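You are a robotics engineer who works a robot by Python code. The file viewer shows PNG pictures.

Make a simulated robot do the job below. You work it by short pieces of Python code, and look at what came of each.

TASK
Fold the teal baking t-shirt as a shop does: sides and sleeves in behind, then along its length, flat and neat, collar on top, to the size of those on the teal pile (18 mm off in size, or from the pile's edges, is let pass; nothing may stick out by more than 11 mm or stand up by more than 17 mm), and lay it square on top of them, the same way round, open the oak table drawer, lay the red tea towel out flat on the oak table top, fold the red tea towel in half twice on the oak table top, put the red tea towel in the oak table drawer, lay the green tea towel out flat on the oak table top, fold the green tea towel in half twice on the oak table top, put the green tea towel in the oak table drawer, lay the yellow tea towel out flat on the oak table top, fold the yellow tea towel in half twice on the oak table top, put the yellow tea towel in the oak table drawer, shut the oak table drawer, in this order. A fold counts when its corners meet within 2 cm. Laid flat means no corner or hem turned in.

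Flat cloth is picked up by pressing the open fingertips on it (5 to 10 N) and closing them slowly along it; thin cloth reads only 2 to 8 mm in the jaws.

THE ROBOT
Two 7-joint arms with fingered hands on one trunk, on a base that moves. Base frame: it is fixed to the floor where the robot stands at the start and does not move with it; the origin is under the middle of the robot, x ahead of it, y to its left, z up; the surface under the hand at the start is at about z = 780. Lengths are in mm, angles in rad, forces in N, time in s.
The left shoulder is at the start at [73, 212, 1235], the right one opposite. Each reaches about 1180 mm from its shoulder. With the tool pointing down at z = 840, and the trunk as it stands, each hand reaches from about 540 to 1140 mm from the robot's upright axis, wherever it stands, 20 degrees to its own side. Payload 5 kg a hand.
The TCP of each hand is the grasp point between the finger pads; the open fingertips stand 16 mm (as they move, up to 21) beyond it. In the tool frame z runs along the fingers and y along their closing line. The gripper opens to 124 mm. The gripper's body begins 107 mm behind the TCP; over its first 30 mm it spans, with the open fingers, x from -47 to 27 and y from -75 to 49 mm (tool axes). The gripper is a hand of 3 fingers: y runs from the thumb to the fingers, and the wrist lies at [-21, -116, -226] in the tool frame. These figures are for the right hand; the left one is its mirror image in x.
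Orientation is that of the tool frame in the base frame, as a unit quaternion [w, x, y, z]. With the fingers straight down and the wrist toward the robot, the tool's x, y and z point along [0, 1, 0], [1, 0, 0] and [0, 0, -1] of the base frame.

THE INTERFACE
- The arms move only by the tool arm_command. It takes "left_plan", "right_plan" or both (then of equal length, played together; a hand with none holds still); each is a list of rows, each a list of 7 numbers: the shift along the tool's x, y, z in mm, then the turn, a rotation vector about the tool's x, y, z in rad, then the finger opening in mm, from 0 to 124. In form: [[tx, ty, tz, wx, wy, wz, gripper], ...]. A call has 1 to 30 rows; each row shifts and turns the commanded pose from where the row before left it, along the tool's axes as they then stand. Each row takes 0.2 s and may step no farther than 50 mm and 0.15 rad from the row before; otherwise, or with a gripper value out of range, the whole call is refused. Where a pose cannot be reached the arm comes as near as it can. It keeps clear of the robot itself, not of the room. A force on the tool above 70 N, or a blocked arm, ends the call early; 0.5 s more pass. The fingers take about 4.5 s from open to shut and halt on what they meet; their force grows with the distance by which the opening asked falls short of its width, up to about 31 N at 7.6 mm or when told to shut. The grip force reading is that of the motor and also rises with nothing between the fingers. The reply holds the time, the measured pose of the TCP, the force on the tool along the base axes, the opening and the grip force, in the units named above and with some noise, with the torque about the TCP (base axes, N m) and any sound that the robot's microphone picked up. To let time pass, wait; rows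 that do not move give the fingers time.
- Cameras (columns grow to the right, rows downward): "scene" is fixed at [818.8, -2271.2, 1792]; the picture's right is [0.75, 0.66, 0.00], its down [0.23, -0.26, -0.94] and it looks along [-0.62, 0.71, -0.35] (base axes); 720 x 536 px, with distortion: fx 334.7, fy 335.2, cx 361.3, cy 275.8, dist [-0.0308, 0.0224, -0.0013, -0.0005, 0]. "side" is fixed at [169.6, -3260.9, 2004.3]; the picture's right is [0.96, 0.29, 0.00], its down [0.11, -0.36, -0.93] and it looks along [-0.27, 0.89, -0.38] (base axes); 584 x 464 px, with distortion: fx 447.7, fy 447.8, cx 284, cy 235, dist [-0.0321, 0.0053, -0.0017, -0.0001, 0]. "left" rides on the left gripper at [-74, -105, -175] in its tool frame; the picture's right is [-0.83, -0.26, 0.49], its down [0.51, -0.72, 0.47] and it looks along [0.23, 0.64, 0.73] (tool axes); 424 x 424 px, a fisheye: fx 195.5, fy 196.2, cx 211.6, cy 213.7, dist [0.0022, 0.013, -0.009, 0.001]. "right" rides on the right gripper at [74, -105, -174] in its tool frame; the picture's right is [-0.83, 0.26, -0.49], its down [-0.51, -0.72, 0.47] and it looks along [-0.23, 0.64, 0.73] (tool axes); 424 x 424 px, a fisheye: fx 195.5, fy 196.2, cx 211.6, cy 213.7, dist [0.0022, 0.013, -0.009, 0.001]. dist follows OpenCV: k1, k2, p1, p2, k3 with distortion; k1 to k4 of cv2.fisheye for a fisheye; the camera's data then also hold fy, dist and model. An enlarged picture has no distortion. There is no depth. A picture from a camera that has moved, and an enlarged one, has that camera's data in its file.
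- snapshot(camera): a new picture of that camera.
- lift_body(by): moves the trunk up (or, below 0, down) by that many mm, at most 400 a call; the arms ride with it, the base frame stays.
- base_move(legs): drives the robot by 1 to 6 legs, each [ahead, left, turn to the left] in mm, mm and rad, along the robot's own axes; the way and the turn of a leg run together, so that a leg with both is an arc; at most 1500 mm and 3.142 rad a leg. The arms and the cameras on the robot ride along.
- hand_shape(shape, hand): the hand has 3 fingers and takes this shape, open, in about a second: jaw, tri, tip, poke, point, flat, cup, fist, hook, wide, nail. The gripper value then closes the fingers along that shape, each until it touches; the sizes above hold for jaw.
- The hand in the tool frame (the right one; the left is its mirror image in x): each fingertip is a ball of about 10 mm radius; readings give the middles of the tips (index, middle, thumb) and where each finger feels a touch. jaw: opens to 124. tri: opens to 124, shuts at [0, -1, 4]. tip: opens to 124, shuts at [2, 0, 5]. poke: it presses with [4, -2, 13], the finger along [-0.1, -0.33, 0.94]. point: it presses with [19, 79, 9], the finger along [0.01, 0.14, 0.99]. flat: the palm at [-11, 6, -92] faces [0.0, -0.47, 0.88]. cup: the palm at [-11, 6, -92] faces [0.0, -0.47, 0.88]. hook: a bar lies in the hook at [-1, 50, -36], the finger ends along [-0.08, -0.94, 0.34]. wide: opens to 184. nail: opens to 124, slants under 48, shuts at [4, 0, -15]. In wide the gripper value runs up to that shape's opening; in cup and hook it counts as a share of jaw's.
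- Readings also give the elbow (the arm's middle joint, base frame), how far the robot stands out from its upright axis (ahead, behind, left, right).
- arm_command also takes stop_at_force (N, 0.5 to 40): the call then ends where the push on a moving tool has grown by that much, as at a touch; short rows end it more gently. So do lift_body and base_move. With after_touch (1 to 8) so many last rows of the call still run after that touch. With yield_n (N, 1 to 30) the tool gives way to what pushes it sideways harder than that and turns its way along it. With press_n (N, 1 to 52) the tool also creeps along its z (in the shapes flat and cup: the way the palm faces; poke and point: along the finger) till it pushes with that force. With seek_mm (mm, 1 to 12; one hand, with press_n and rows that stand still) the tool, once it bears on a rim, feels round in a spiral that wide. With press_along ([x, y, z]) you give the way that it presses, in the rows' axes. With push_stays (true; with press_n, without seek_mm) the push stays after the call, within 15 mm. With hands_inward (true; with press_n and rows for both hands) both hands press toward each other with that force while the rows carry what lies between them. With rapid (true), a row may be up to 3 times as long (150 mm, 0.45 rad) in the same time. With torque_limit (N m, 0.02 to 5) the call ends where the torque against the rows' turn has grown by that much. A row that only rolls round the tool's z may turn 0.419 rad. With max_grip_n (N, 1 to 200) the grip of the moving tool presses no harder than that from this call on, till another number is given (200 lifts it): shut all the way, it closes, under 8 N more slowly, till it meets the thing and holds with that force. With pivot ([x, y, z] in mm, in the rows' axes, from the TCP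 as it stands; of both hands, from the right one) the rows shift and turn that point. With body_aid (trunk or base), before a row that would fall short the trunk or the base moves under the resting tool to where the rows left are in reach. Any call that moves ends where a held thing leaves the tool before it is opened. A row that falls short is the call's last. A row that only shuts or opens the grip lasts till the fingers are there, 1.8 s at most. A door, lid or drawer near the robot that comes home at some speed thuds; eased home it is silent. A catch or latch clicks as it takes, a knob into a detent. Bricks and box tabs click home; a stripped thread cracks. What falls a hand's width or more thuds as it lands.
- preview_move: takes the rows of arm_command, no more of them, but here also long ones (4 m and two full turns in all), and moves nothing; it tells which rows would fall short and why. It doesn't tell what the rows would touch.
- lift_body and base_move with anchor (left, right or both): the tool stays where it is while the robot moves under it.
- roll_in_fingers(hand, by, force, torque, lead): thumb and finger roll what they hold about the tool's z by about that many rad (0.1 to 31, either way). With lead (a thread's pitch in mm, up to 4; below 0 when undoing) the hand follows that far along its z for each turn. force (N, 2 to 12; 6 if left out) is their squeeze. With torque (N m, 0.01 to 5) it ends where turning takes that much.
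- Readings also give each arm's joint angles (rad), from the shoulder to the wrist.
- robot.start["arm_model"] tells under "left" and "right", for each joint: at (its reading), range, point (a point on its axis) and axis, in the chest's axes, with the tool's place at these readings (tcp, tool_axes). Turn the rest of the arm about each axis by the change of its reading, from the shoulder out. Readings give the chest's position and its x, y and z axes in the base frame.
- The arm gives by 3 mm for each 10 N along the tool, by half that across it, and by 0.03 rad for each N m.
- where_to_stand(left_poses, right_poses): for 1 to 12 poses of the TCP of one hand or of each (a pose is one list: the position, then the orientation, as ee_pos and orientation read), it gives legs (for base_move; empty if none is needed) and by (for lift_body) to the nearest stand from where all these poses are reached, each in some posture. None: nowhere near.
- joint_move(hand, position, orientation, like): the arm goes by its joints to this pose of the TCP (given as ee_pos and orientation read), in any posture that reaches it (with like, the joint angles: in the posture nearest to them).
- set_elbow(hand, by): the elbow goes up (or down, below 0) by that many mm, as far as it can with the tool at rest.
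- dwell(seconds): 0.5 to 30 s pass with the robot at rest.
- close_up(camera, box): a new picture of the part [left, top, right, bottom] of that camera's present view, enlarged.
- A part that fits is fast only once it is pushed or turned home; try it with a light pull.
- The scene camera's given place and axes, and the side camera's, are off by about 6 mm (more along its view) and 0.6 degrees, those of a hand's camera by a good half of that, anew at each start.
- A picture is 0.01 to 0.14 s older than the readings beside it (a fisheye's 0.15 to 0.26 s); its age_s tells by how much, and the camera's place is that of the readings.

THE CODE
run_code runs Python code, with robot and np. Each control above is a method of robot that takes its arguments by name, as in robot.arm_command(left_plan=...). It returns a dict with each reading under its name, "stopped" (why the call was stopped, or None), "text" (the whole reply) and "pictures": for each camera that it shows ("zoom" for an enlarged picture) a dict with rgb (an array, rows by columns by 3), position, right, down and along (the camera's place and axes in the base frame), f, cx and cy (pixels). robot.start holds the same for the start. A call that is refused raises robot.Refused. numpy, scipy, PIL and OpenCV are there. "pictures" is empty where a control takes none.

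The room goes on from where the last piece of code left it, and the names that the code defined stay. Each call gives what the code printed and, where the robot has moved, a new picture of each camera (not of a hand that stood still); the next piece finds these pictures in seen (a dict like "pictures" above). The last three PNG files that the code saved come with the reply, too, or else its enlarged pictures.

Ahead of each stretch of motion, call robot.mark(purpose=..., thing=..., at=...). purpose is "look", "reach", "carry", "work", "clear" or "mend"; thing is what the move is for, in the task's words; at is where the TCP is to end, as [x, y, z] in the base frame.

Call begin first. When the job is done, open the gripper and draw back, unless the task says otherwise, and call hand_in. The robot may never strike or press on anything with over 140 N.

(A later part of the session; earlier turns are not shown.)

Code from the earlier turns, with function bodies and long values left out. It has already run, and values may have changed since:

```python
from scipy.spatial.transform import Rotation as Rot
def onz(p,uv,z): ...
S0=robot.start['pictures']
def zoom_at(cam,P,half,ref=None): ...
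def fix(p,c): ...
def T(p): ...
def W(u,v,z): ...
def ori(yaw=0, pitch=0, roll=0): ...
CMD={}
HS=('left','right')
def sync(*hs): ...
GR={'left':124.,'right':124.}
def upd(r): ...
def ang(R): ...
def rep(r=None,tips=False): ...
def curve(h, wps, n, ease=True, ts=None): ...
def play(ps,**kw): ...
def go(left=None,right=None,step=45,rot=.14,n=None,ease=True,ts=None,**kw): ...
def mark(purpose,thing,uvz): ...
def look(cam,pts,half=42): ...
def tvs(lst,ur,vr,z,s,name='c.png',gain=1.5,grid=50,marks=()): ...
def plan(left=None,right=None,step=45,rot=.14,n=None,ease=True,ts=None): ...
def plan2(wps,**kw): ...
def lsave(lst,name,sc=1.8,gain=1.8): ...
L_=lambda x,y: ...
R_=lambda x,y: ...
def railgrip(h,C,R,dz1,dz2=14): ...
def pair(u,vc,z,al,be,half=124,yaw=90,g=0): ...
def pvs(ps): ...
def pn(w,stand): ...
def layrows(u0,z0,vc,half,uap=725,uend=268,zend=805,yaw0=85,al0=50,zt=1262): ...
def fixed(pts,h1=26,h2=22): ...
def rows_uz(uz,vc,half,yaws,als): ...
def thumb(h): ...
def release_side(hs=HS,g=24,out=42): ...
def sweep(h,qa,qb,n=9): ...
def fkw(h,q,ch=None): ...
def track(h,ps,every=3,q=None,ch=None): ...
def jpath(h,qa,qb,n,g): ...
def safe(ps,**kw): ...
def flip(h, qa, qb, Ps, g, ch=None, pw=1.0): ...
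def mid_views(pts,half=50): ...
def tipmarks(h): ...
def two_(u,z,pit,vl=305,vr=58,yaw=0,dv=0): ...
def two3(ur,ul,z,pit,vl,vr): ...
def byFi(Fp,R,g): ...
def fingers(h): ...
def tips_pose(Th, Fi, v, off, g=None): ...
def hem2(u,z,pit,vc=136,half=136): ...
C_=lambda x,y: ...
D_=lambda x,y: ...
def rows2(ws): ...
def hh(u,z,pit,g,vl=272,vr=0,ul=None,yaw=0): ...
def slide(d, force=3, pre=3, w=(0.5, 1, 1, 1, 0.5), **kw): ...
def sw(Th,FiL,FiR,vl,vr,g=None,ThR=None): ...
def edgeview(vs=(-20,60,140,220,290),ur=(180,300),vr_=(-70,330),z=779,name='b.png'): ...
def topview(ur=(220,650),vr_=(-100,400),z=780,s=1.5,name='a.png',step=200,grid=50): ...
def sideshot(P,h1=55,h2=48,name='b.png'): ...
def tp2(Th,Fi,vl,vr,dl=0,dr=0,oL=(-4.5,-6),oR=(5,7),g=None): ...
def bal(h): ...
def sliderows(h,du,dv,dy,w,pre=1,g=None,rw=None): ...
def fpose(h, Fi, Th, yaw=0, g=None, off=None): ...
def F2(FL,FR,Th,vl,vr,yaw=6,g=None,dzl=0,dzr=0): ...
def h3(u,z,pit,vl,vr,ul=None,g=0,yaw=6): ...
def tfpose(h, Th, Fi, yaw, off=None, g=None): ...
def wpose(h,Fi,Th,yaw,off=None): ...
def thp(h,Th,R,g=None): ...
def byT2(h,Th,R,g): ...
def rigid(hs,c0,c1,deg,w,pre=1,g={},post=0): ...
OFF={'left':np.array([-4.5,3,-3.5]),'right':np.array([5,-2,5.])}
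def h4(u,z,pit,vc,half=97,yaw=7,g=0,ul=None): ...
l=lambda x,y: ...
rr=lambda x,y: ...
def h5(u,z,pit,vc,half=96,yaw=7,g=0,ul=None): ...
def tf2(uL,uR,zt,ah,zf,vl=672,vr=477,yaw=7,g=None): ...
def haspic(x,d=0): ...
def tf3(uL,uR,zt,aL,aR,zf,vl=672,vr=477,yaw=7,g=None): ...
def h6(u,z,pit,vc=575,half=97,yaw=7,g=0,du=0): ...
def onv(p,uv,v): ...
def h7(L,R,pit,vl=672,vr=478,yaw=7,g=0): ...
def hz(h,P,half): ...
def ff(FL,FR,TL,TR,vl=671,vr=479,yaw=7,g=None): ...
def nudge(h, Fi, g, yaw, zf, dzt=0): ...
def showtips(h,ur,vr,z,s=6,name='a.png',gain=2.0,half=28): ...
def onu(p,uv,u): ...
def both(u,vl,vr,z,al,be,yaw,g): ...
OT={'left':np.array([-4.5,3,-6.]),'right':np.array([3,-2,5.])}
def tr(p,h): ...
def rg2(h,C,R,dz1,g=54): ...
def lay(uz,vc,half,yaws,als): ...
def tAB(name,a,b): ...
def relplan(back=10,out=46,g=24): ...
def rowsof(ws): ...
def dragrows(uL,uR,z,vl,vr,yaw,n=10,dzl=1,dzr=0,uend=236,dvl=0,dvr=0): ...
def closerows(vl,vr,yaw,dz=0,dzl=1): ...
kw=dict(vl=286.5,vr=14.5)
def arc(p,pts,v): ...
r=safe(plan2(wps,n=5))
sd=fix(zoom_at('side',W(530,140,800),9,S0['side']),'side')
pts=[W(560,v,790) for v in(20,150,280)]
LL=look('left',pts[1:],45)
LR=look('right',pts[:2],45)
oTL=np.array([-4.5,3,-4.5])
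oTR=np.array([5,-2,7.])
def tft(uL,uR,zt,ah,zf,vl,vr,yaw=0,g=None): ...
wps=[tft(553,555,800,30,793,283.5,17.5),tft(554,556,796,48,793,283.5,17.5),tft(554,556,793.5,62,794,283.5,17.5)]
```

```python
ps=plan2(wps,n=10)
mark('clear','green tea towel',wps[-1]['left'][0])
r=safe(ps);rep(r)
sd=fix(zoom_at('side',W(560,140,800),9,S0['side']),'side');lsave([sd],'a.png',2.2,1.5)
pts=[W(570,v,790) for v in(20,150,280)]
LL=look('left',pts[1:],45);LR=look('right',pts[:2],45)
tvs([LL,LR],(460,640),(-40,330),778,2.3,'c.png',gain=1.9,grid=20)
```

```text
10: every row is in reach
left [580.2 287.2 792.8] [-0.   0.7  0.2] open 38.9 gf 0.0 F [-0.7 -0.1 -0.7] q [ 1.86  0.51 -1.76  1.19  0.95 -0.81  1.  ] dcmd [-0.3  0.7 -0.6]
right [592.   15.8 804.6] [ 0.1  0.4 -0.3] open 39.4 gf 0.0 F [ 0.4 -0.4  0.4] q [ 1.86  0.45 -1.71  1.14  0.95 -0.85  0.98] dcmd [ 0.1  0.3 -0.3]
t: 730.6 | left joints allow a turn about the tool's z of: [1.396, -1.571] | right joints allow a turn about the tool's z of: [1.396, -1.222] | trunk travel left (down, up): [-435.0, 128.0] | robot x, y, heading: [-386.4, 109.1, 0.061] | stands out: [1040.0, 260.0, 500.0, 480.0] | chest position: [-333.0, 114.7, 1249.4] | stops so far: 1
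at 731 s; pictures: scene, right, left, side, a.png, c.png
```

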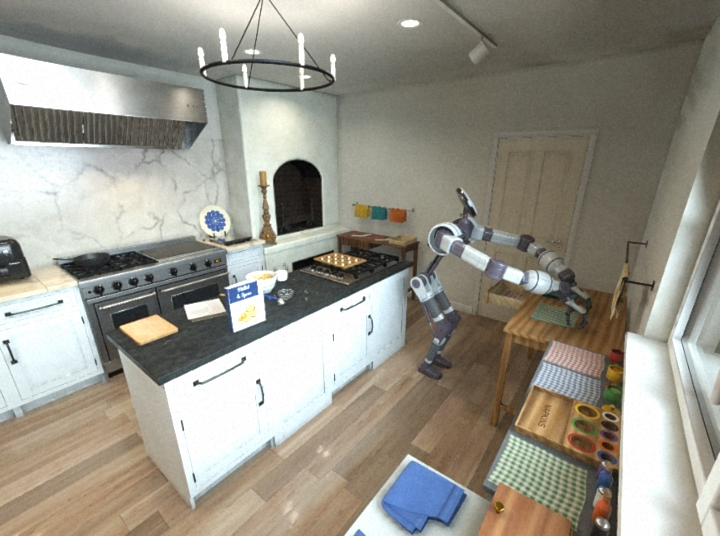

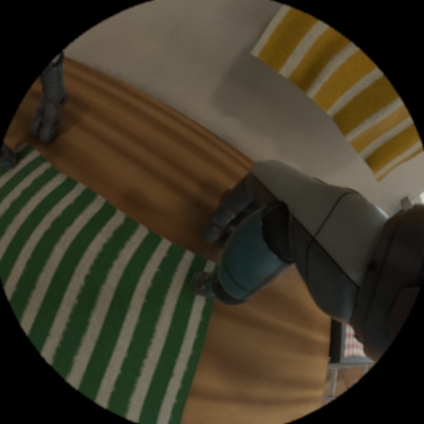

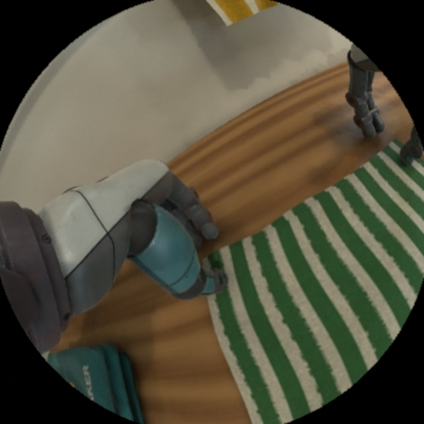

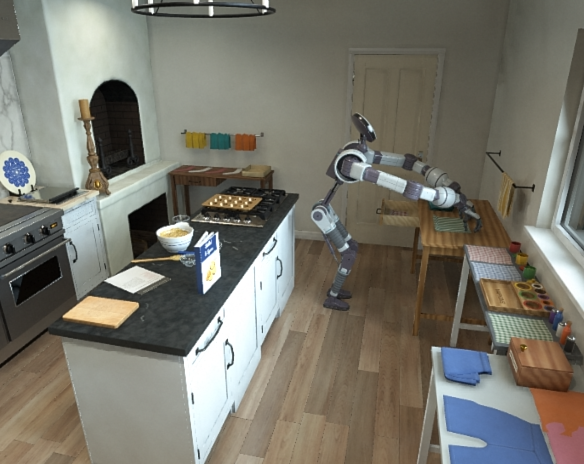

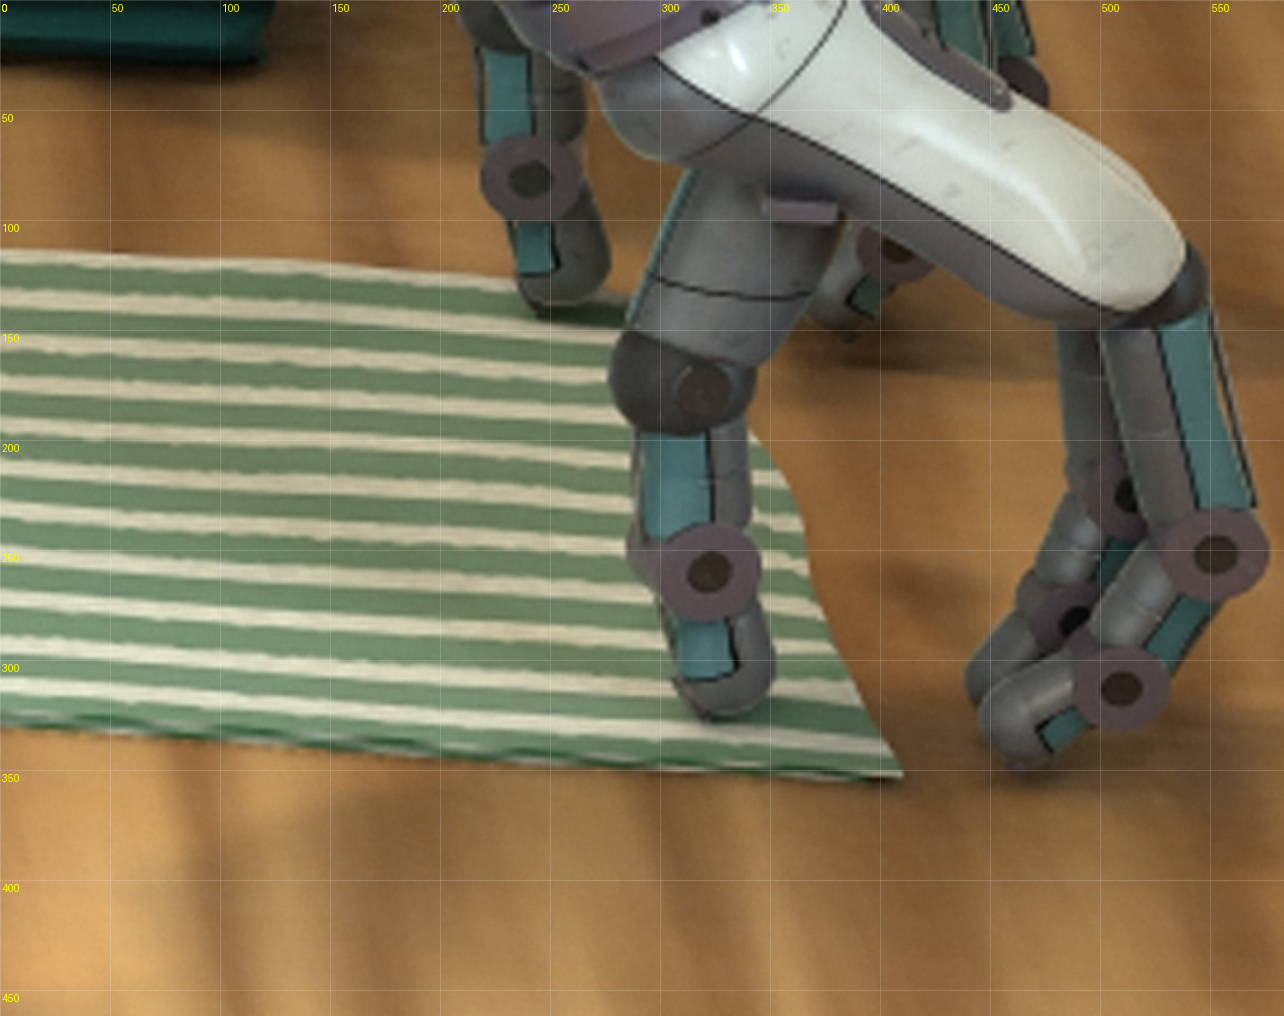

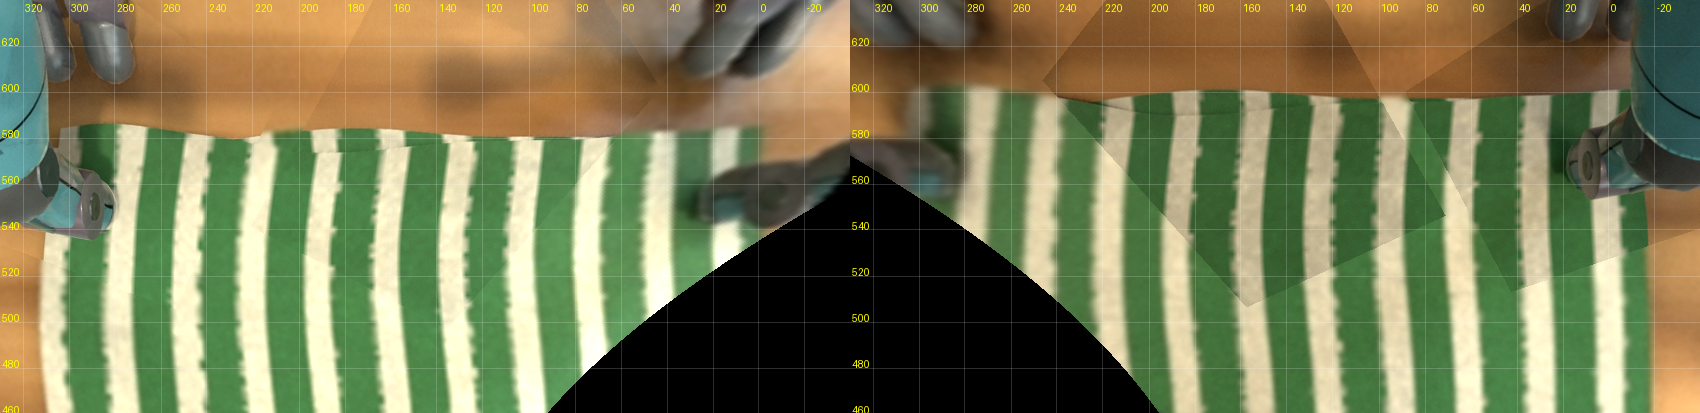

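```python
c0=np.array([461,143.]);c1=np.array([403,140.])
ZC={'left':789.5,'right':800.5}   # told TCP z with the tips on two layers
def pin(h,uv,yaw,dz=0,g=0,pit=.6): return ((uv[0]+OFF[h][0],uv[1]+OFF[h][1],ZC[h]+dz),(yaw,pit,0),g)
Apin=c0+[97,120];Bpin=c0+[-100,-120]
wl=[((578,284,815),(-8,0,0),30),pin('left',Apin,-44,22)]
wr=[((575,22,828),(0,0,0),30),((440,100,845),(0,-5,0),10),(byFi((338+5,141,818),ori(0,-8,0),0))]
ps=plan(left=wl,right=wr,n=11)
q={h:track(h,ps[h],6) for h in HS};print(pvs(ps))
sv={h:(CMD[h],GR[h]) for h in HS}
def rigid_from(P,c0,c1,deg,s):
    out={}
    for h in P:
        p,R=W(*P[h][0]),ori(*P[h][1]);a=W(*c0,0);out[h]=[]
        for x in s:
            Q=Rot.from_rotvec([0,0,np.radians(deg*x)]).as_matrix();b=a+(W(*c1,0)-a)*x;out[h].append((b+Q@(p-a),Q@R,P[h][2]))
    return out
w=np.array([.4,.8]+[1]*11+[.8,.4]);s=np.cumsum(w)/w.sum()
P0={'left':pin('left',Apin,-44),'right':pin('right',Bpin,-44)}
tn=rigid_from(P0,c0,c1,87.5,np.r_[0,s])
mid={'left':[ps['left'][-1]]*8,'right':[]}
CMD['right']=ps['right'][-1][:2];mid['right']=curve('right',[pin('right',Bpin,-44,20)],8);CMD['right']=sv['right'][0]
for h in HS: track(h,mid[h]+tn[h],3,q=q[h])
print(pvs({h:ps[h]+mid[h]+tn[h] for h in HS}))
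```

```text
l [569. 277. 815.] [-25.   0.  -0.] [ 1.83  0.56 -1.64  1.17  1.29 -0.7   0.29] 0 [ 110.  570. 1150.]
    l [554. 266. 812.] [-44.   1.   0.] [ 1.75  0.55 -1.49  1.12  1.55 -0.76 -0.29] 0 [ 100.  570. 1120.]
    r [452.  94. 845.] [-0. -5. -0.] [ 1.87  0.54 -1.66  1.58  0.87 -1.16  1.23] 0 [ 120. -290. 1160.]
    r [334. 141. 824.] [ 0. -8.  0.] [ 1.81  0.54 -1.66  1.83  0.81 -1.32  1.42] 0 [ 110. -290. 1140.]
11: every row is in reach
    l [554. 266. 812.] [-44.   1.   0.] [ 1.74  0.55 -1.46  1.12  1.54 -0.77 -0.29] 0 [ 100.  570. 1120.]
    l [554. 266. 812.] [-44.   1.   0.] [ 1.73  0.55 -1.44  1.12  1.52 -0.78 -0.29] 0 [ 100.  570. 1110.]
    l [554. 266. 790.] [-44.   1.   0.] [ 1.69  0.54 -1.42  1.09  1.51 -0.77 -0.31] 0 [ 100.  560. 1100.]
    l [511. 285. 789.] [-30.   1.   0.] [ 1.66  0.66 -1.44  1.36  1.14 -0.76  0.26] 0 [  60.  610. 1100.]
    l [447. 296. 789.] [-10.   1.   0.] [ 1.57  0.76 -1.38  1.64  0.73 -0.98  0.87] 0 [  30.  650. 1080.]
    l [382. 289. 790.] [10.  1.  0.] [ 1.49  0.76 -1.35  1.84  0.52 -1.3   1.31] 0 [  10.  650. 1050.]
    l [322. 265. 790.] [29.  1.  0.] [ 1.44  0.69 -1.34  1.95  0.44 -1.66  1.67] 0 [  20.  630. 1030.]
    l [284. 238. 790.] [44.  1. -0.] [ 1.43  0.6  -1.35  1.97  0.44 -1.9   1.93] 0 [  30.  590. 1010.]
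    r [346.  96. 823.] [-17.  -5.  -1.] [ 1.78  0.57 -1.64  1.85  0.74 -1.48  1.66] 0 [ 100. -310. 1130.]
    r [361.  41. 821.] [-37.  -1.  -0.] [ 1.76  0.59 -1.63  1.82  0.7  -1.65  1.92] 0 [  90. -310. 1120.]
    r [366.  21. 800.] [-44.   1.   0.] [ 1.74  0.58 -1.65  1.78  0.68 -1.68  2.03] 0 [  90. -310. 1110.]
    r [390.   1. 800.] [-30.   1.   0.] [ 1.77  0.66 -1.68  1.79  0.64 -1.47  1.8 ] 0 [  80. -340. 1130.]
    r [428. -12. 800.] [-10.   1.   0.] [ 1.79  0.72 -1.68  1.72  0.66 -1.17  1.44] 0 [  60. -360. 1140.]
    r [467.  -8. 800.] [10.  1.  0.] [ 1.8   0.71 -1.68  1.59  0.81 -0.88  1.02] 0 [  70. -360. 1140.]
    r [502.  14. 800.] [29.  1.  0.] [ 1.81  0.65 -1.66  1.41  1.15 -0.69  0.43] 0 [  80. -340. 1140.]
    r [521.  40. 800.] [44.  1. -0.] [ 1.77  0.58 -1.57  1.25  1.45 -0.7  -0.09] 0 [ 100. -310. 1130.]
35: every row is in reach
at 731 s; pictures: scene, side
```

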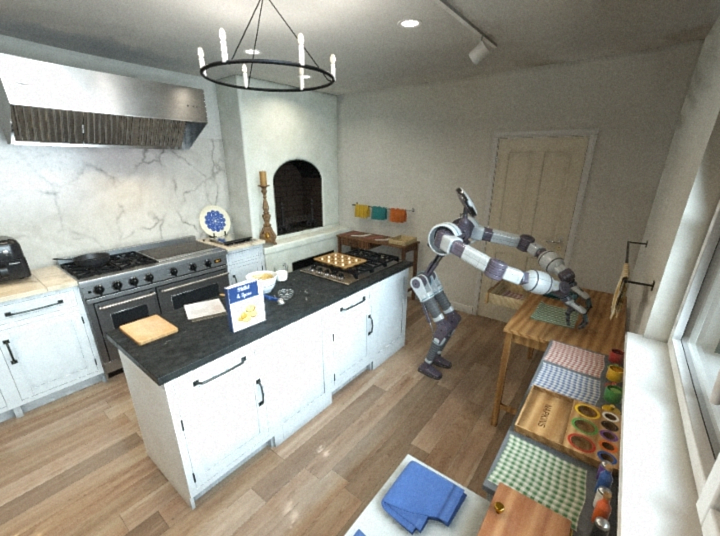

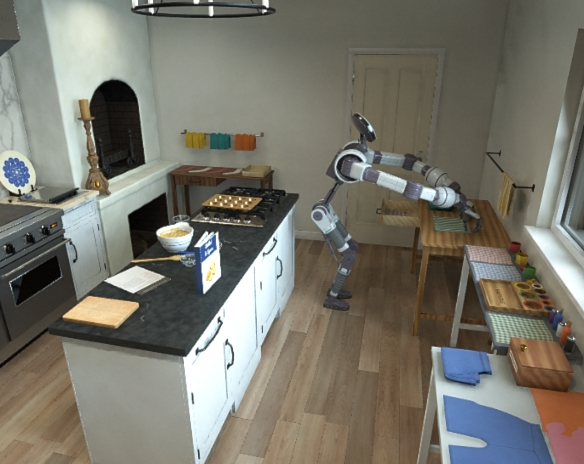

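```python
mark('reach','green tea towel',(334,141,824))
r=play(ps);rep(r,True)
FX=topview((280,640),(-80,360),781,1.8,'a.png')
A,B=sideshot((440,140,790),32,28)
```

```text
left [553.5 267.1 810.7] [-44.2   0.6   0.5] open 0.0 gf 12.8 F [-0.  -0.2 -0.4] q [ 1.81  0.56 -1.61  1.12  1.63 -0.69 -0.28] dcmd [-0.   1.1 -0.8]
    tips [[-9.6, 6.8, 4.2], [16.3, 5.7, 5.3], [0.3, -10.1, 4.2]] [[551.7, 255.5, 806.5], [569.0, 274.8, 805.6], [546.5, 274.3, 806.4]]
right [334.3 140.8 823.7] [ 0.1 -7.9 -0.1] open 0.0 gf 3.0 F [ 0.4 -0.8  0.2] q [ 1.88  0.54 -1.74  1.83  0.84 -1.27  1.46] dcmd [ 0.5 -0.2 -0.4]
    tips [[9.2, 4.6, 4.9], [-14.8, 3.7, 3.5], [-0.3, -8.4, 3.6]] [[338.2, 150.0, 818.2], [337.5, 126.0, 819.7], [325.5, 140.5, 821.3]]
t: 733.3 | left joints allow a turn about the tool's z of: [0.873, -2.618] | right joints allow a turn about the tool's z of: [1.92, -3.84] | trunk travel left (down, up): [-435.0, 128.0] | robot x, y, heading: [-386.4, 109.1, 0.061] | stands out: [1000.0, 260.0, 510.0, 500.0] | chest position: [-333.0, 114.8, 1249.8] | stops so far: 1
at 733 s; pictures: scene, right, left, side, a.png, b.png
```

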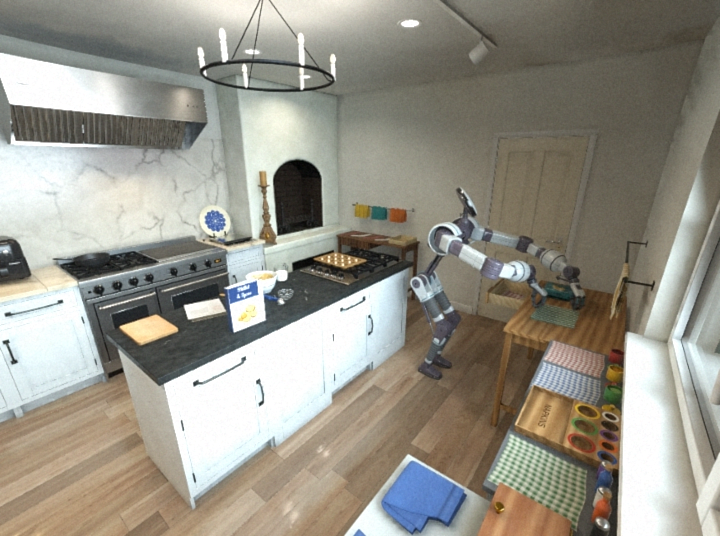

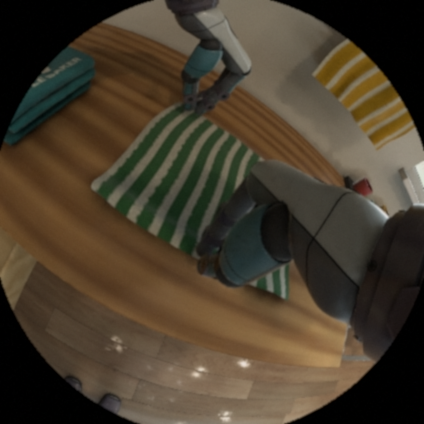

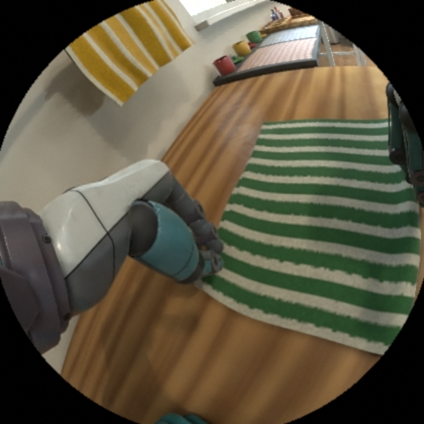

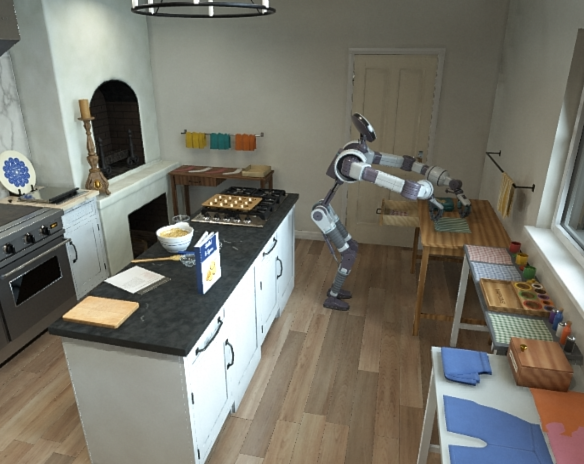

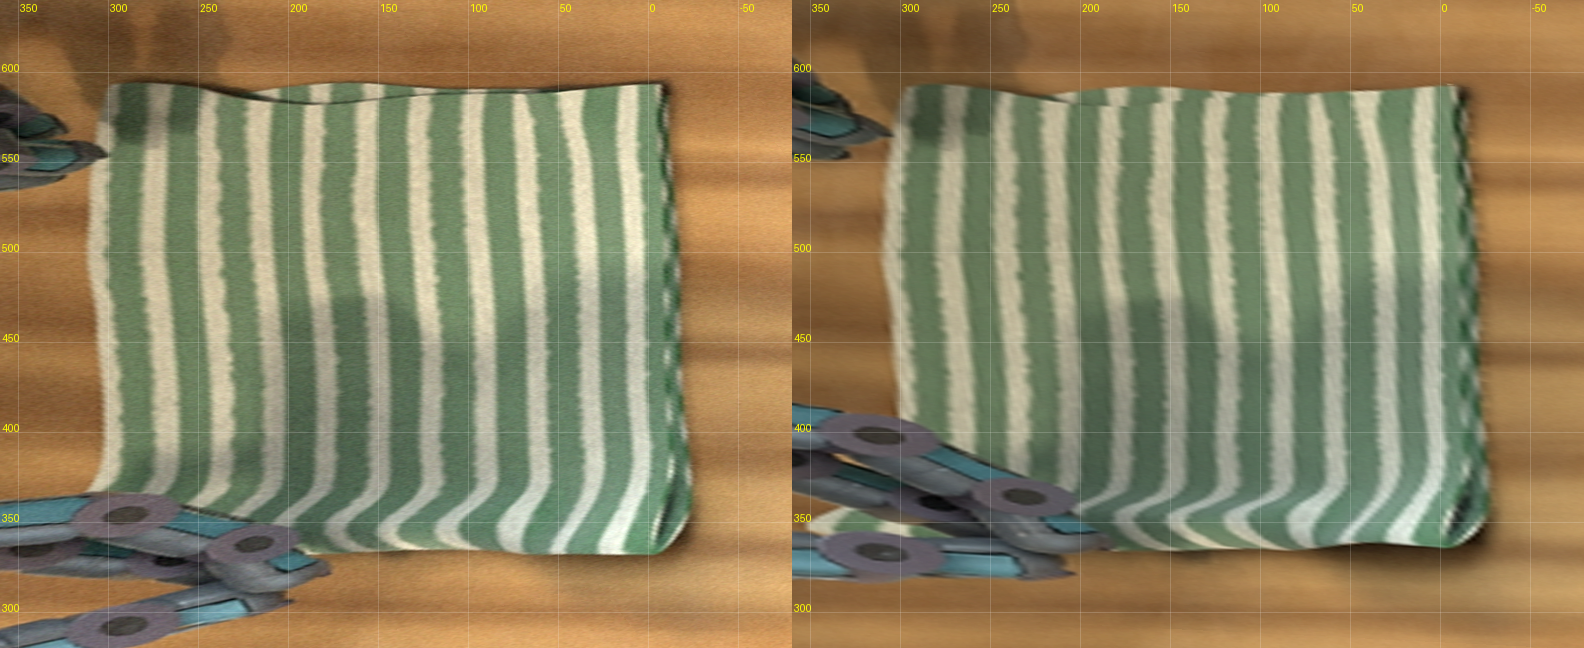

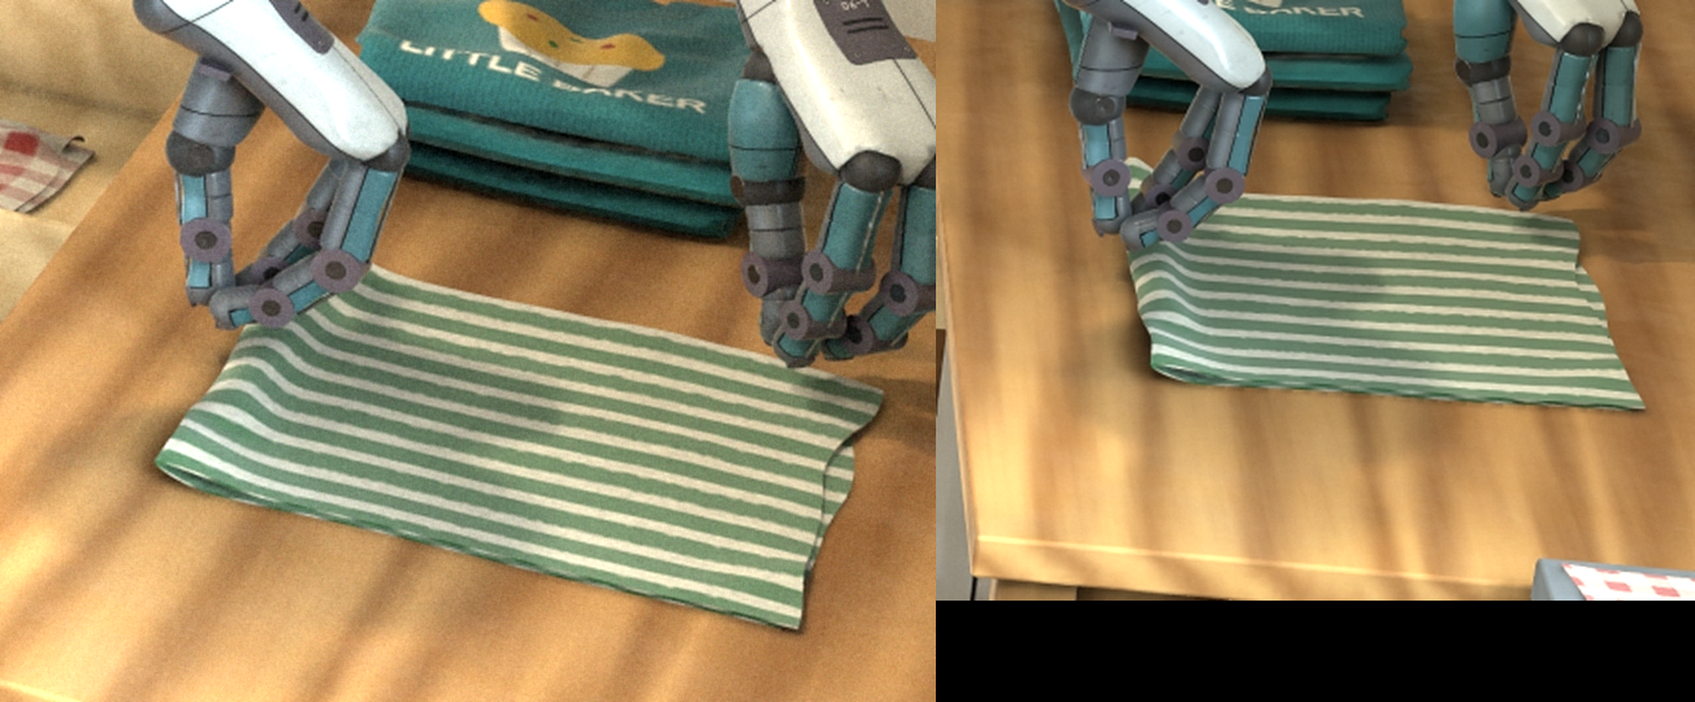

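```python
mark('work','green tea towel',(339,138,800))
go(right=[((339,138,803),(0,-8,0),0)],n=3,ease=False)
r=upd(robot.arm_command(right_plan=[[0,0,0,0,0,0,0]]*6,press_n=9));sync('right');rep(r,True)
A,B=sideshot((360,140,790),20,18)
```

```text
left [553.  267.1 811.1] [-44.1   0.6   0.5] open 0.0 gf 3.5 F [-0.2 -0.2 -0.7] q [ 1.81  0.56 -1.61  1.12  1.63 -0.7  -0.28] dcmd [-0.5  1.1 -0.4]
    tips [[-9.3, 5.7, 4.7], [15.1, 6.0, 4.2], [-0.3, -9.0, 3.5]] [[550.7, 256.5, 806.4], [567.8, 273.8, 807.1], [546.3, 273.2, 807.5]]
right [339.6 138.5 800.1] [ 0.2 -7.8  0.1] open 0.0 gf 15.9 F [ 0.8 -1.4  8.2] q [ 1.84  0.53 -1.75  1.8   0.81 -1.24  1.46] dcmd [0. 0. 0.]
    tips [[8.8, 3.0, 5.5], [-15.9, 1.1, 4.1], [-1.3, -7.7, 2.6]] [[341.8, 147.3, 794.3], [340.2, 122.6, 795.9], [331.6, 137.2, 798.6]]
t: 735.7 | left_mean force: [-0.05, -0.18, -0.51] | right_mean force: [1.34, -1.73, 6.8] | right joints allow a turn about the tool's z of: [1.745, -3.84] | trunk travel left (down, up): [-435.0, 128.0] | robot x, y, heading: [-386.4, 109.2, 0.061] | stands out: [1000.0, 260.0, 510.0, 500.0] | chest position: [-333.8, 114.9, 1249.9] | stops so far: 1
at 736 s; pictures: scene, right, side, b.png
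```

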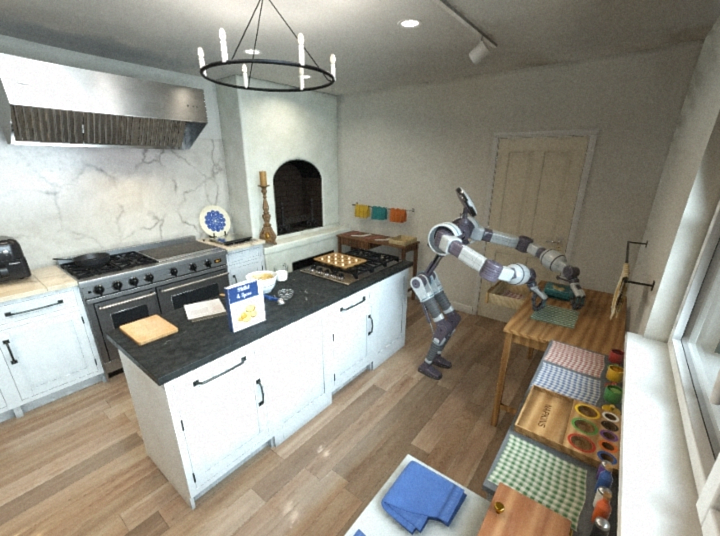

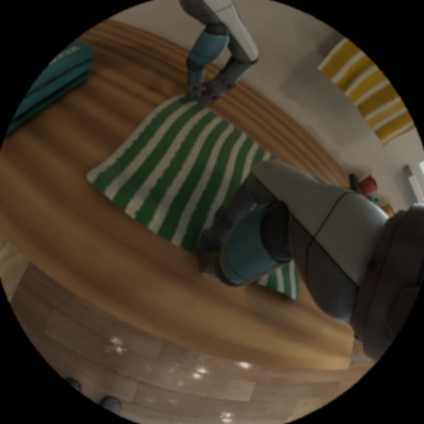

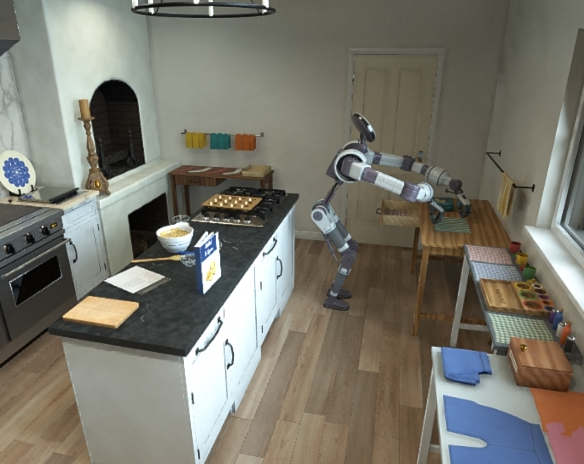

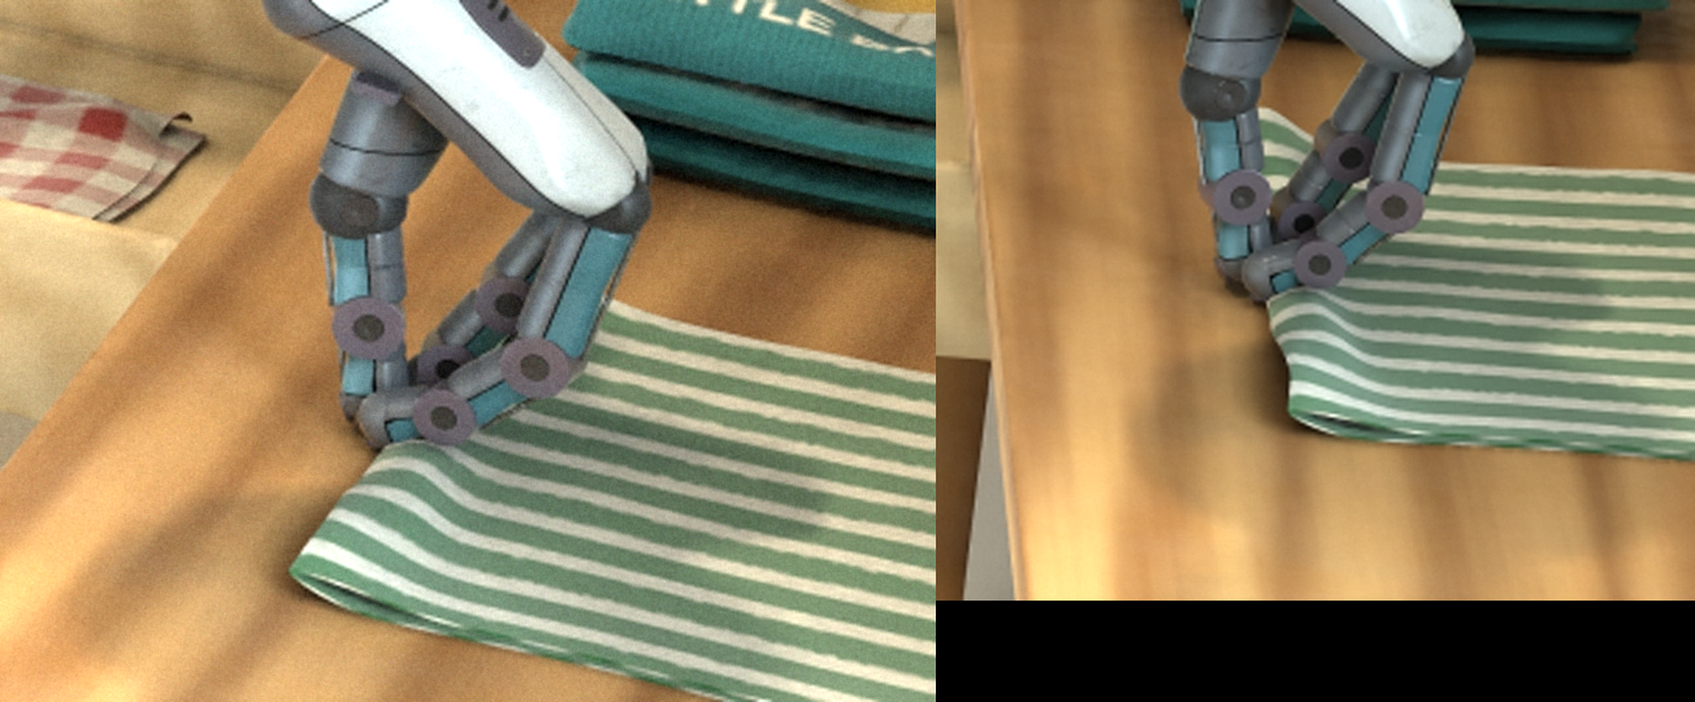

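```python
import time
FX=topview((220,680),(-120,400),782,1.5)
rep()
print(OFF,OT,oTL,oTR)
```

```text
left [553.  267.1 811.1] [-44.1   0.6   0.5] open 0.0 gf 3.5 F [-0.2 -0.2 -0.7] q [ 1.81  0.56 -1.61  1.12  1.63 -0.7  -0.28] dcmd [-0.5  1.1 -0.4]
right [339.6 138.5 800.1] [ 0.2 -7.8  0.1] open 0.0 gf 15.9 F [ 0.8 -1.4  8.2] q [ 1.84  0.53 -1.75  1.8   0.81 -1.24  1.46] dcmd [0. 0. 0.]
{'left': array([-4.5,  3. , -3.5]), 'right': array([ 5., -2.,  5.])} {'left': array([-4.5,  3. , -6. ]), 'right': array([ 3., -2.,  5.])} [-4.5  3.  -4.5] [ 5. -2.  7.]
at 738 s; pictures: a.png
```

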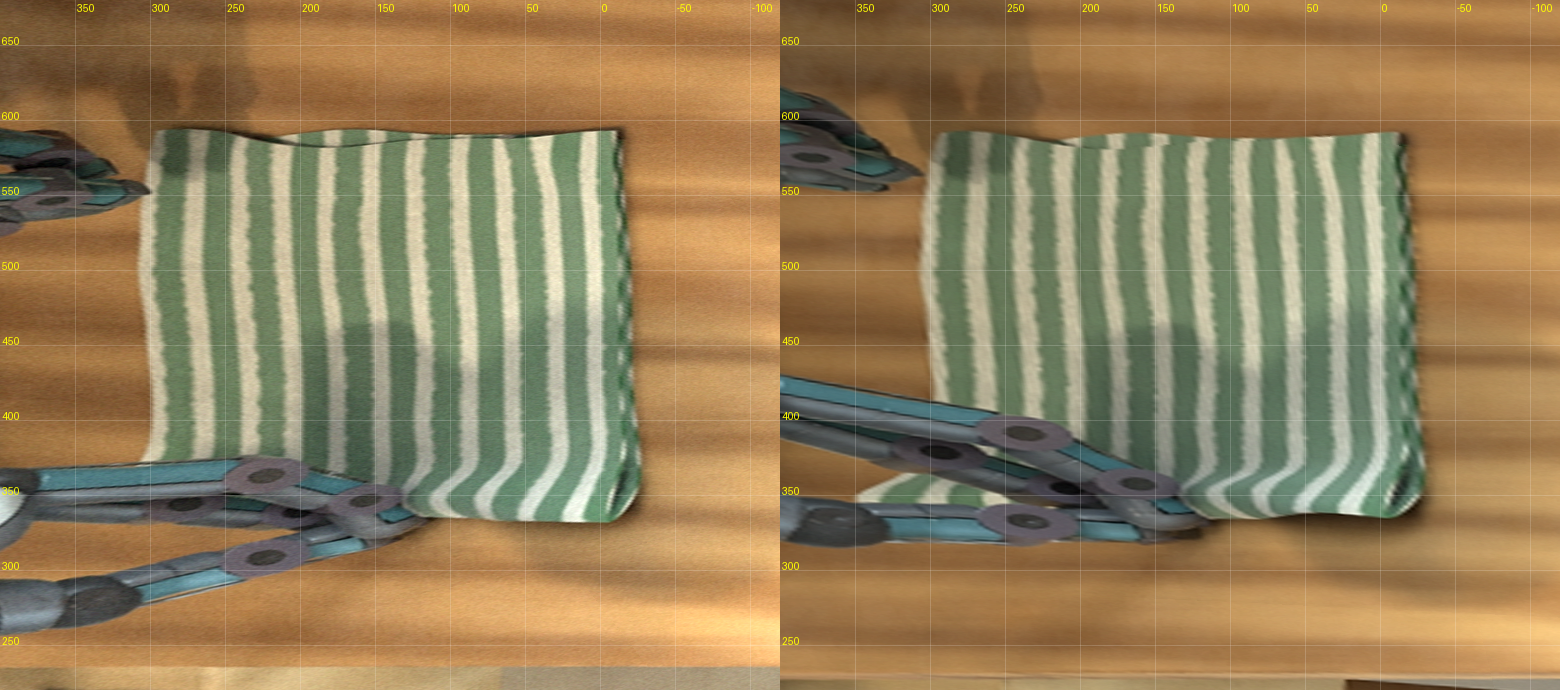

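```python
sync()
P0={'left':pin('left',Apin,-44),'right':pin('right',Bpin,-44)}
mark('reach','green tea towel',P0['right'][0])
ps=plan(right=[((340,136,826),(0,-6,0),0),((352,78,832),(-22,-2,0),0),pin('right',Bpin,-44,20)],step=35)
safe(ps);rep()
FX=topview((220,680),(-120,400),782,1.5)
A,B=sideshot((400,100,800))
```

```text
8: every row is in reach
left [553.6 267.  811.1] [-44.1   0.6   0.5] open 0.0 gf 3.1 F [-0.1 -0.1 -0.8] q [ 1.81  0.56 -1.61  1.12  1.63 -0.7  -0.28] dcmd [ 0.6 -0.1  0. ]
right [364.3  20.3 816.6] [-44.2   0.2  -0.2] open 0.0 gf 2.3 F [ 0.5 -0.6  0.1] q [ 1.81  0.59 -1.69  1.8   0.74 -1.68  2.05] dcmd [-1.7 -0.7 -3.9]
at 740 s; pictures: scene, right, side, a.png, b.png
```

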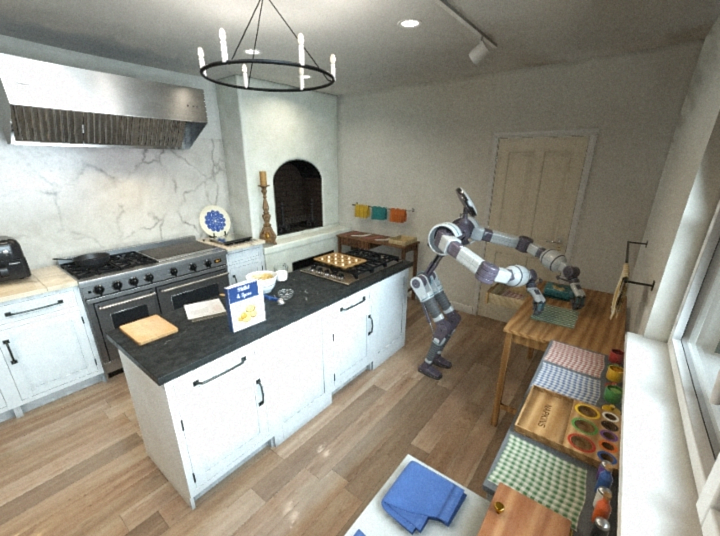

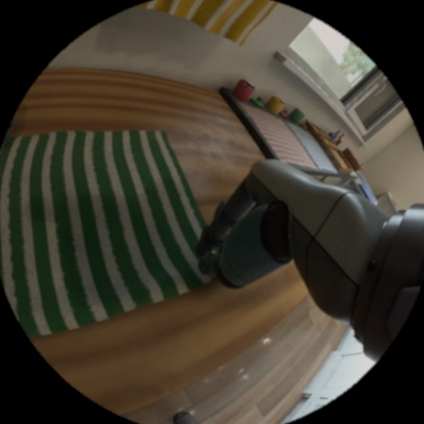

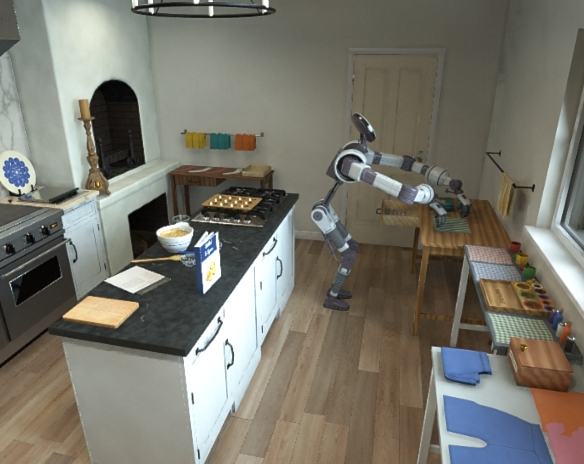

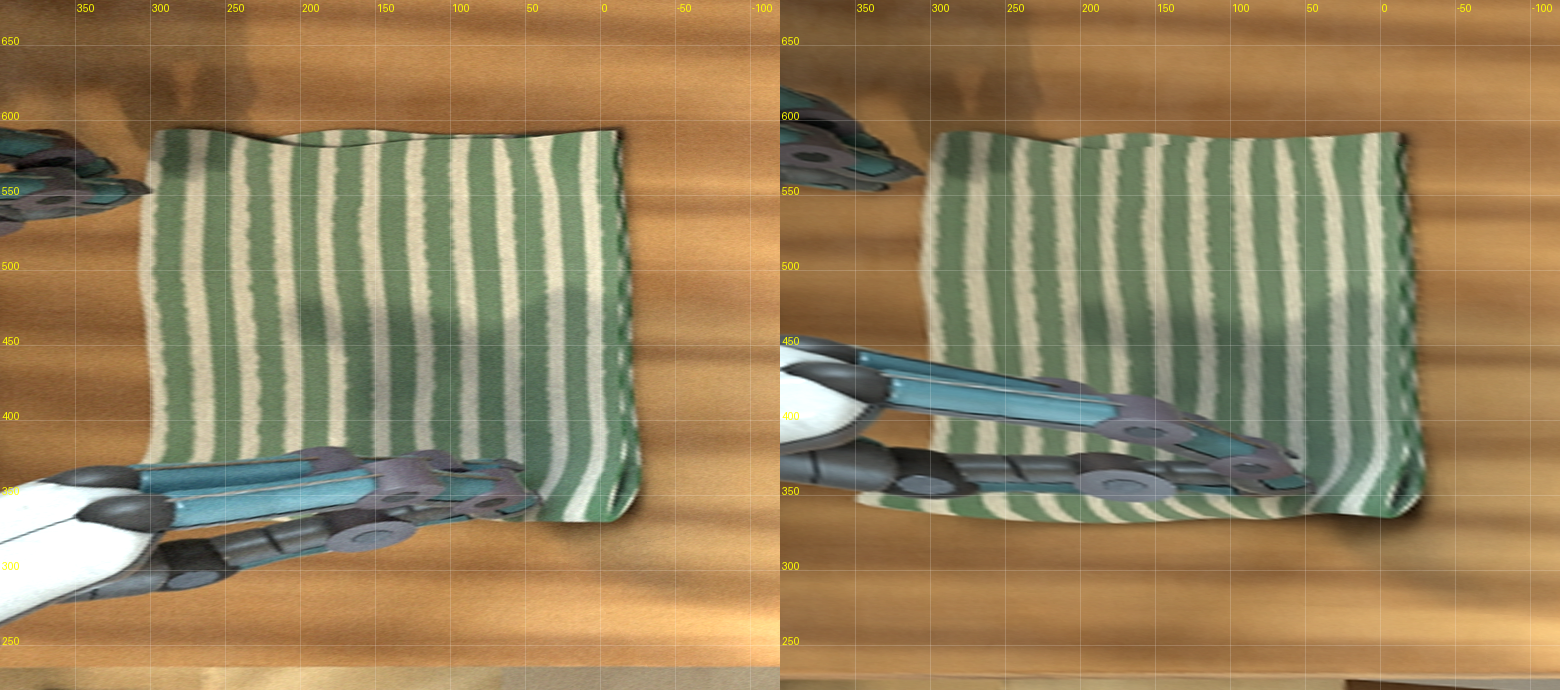

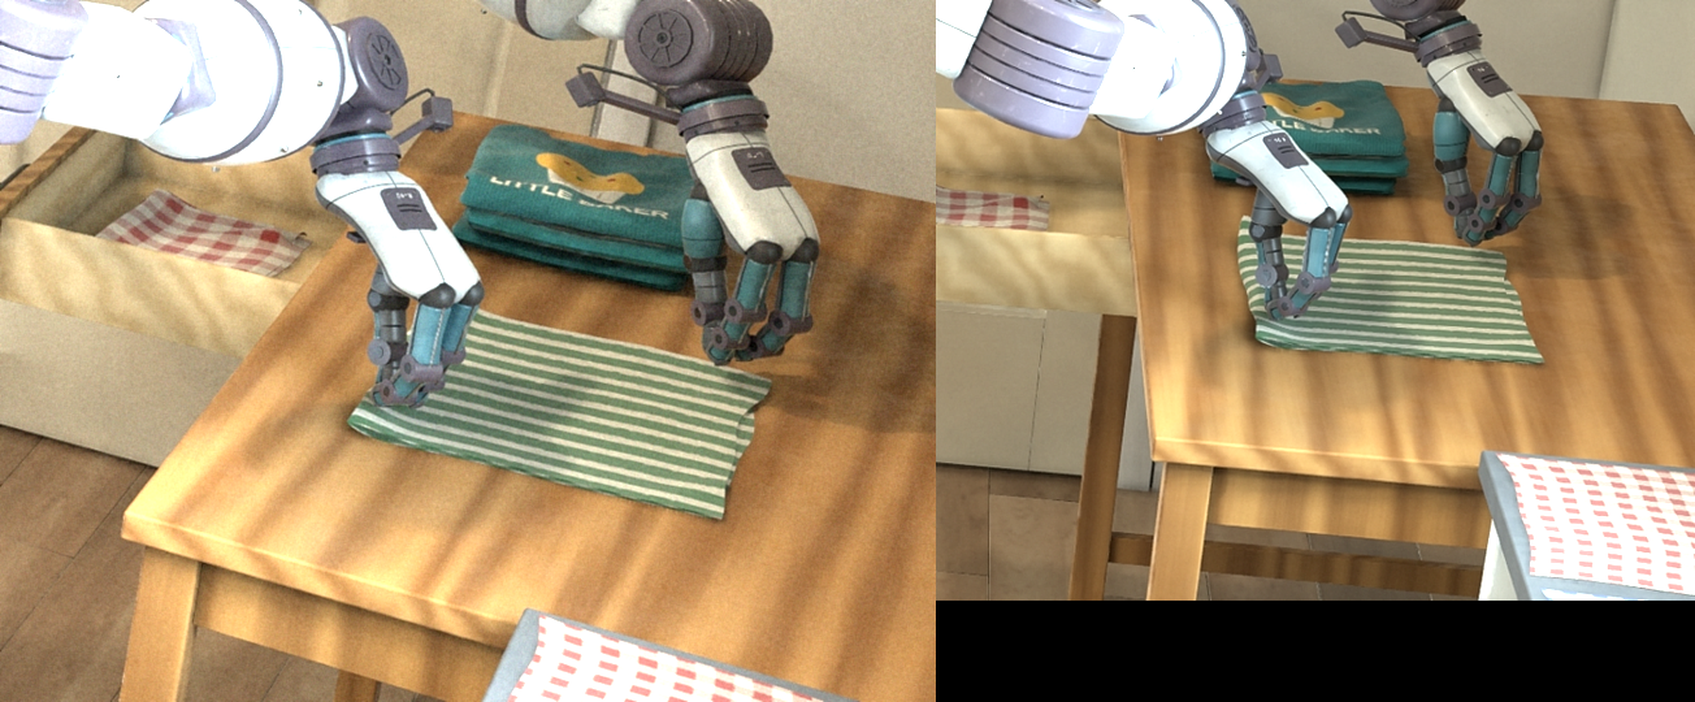

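```python
sync()
mark('work','green tea towel',P0['right'][0])
r=safe(plan2([P0],n=3));rep(r)
print(s if 's' in globals() else None)
tn=rigid_from(P0,c0,c1,87.5,np.r_[0,s]);print(pvs(tn),len(tn['left']))
```

```text
3: every row is in reach
left [553.2 265.6 789.5] [-44.1   0.5   0. ] open 0.0 gf 14.2 F [ 0.3 -0.2 -0.6] q [ 1.78  0.54 -1.6   1.09  1.64 -0.68 -0.31] dcmd [-0.3 -0.4  0. ]
right [366.7  21.  800.6] [-44.1   0.8  -0.2] open 0.0 gf 16.0 F [ 0.4 -1.2  1.7] q [ 1.78  0.58 -1.7   1.78  0.71 -1.66  2.05] dcmd [ 0.7 -0.   0.1]
t: 741.5 | left joints allow a turn about the tool's z of: [0.873, -2.618] | right joints allow a turn about the tool's z of: [1.222, -1.571] | trunk travel left (down, up): [-435.0, 129.0] | robot x, y, heading: [-386.4, 109.1, 0.061] | stands out: [1000.0, 260.0, 500.0, 520.0] | chest position: [-333.3, 114.7, 1249.9] | stops so far: 1
[0.02985075 0.08955224 0.1641791  0.23880597 0.31343284 0.3880597
 0.46268657 0.53731343 0.6119403  0.68656716 0.76119403 0.8358209
 0.91044776 0.97014925 1.        ]
16: every row is in reach 16
at 741 s; pictures: scene, right, left, side
```

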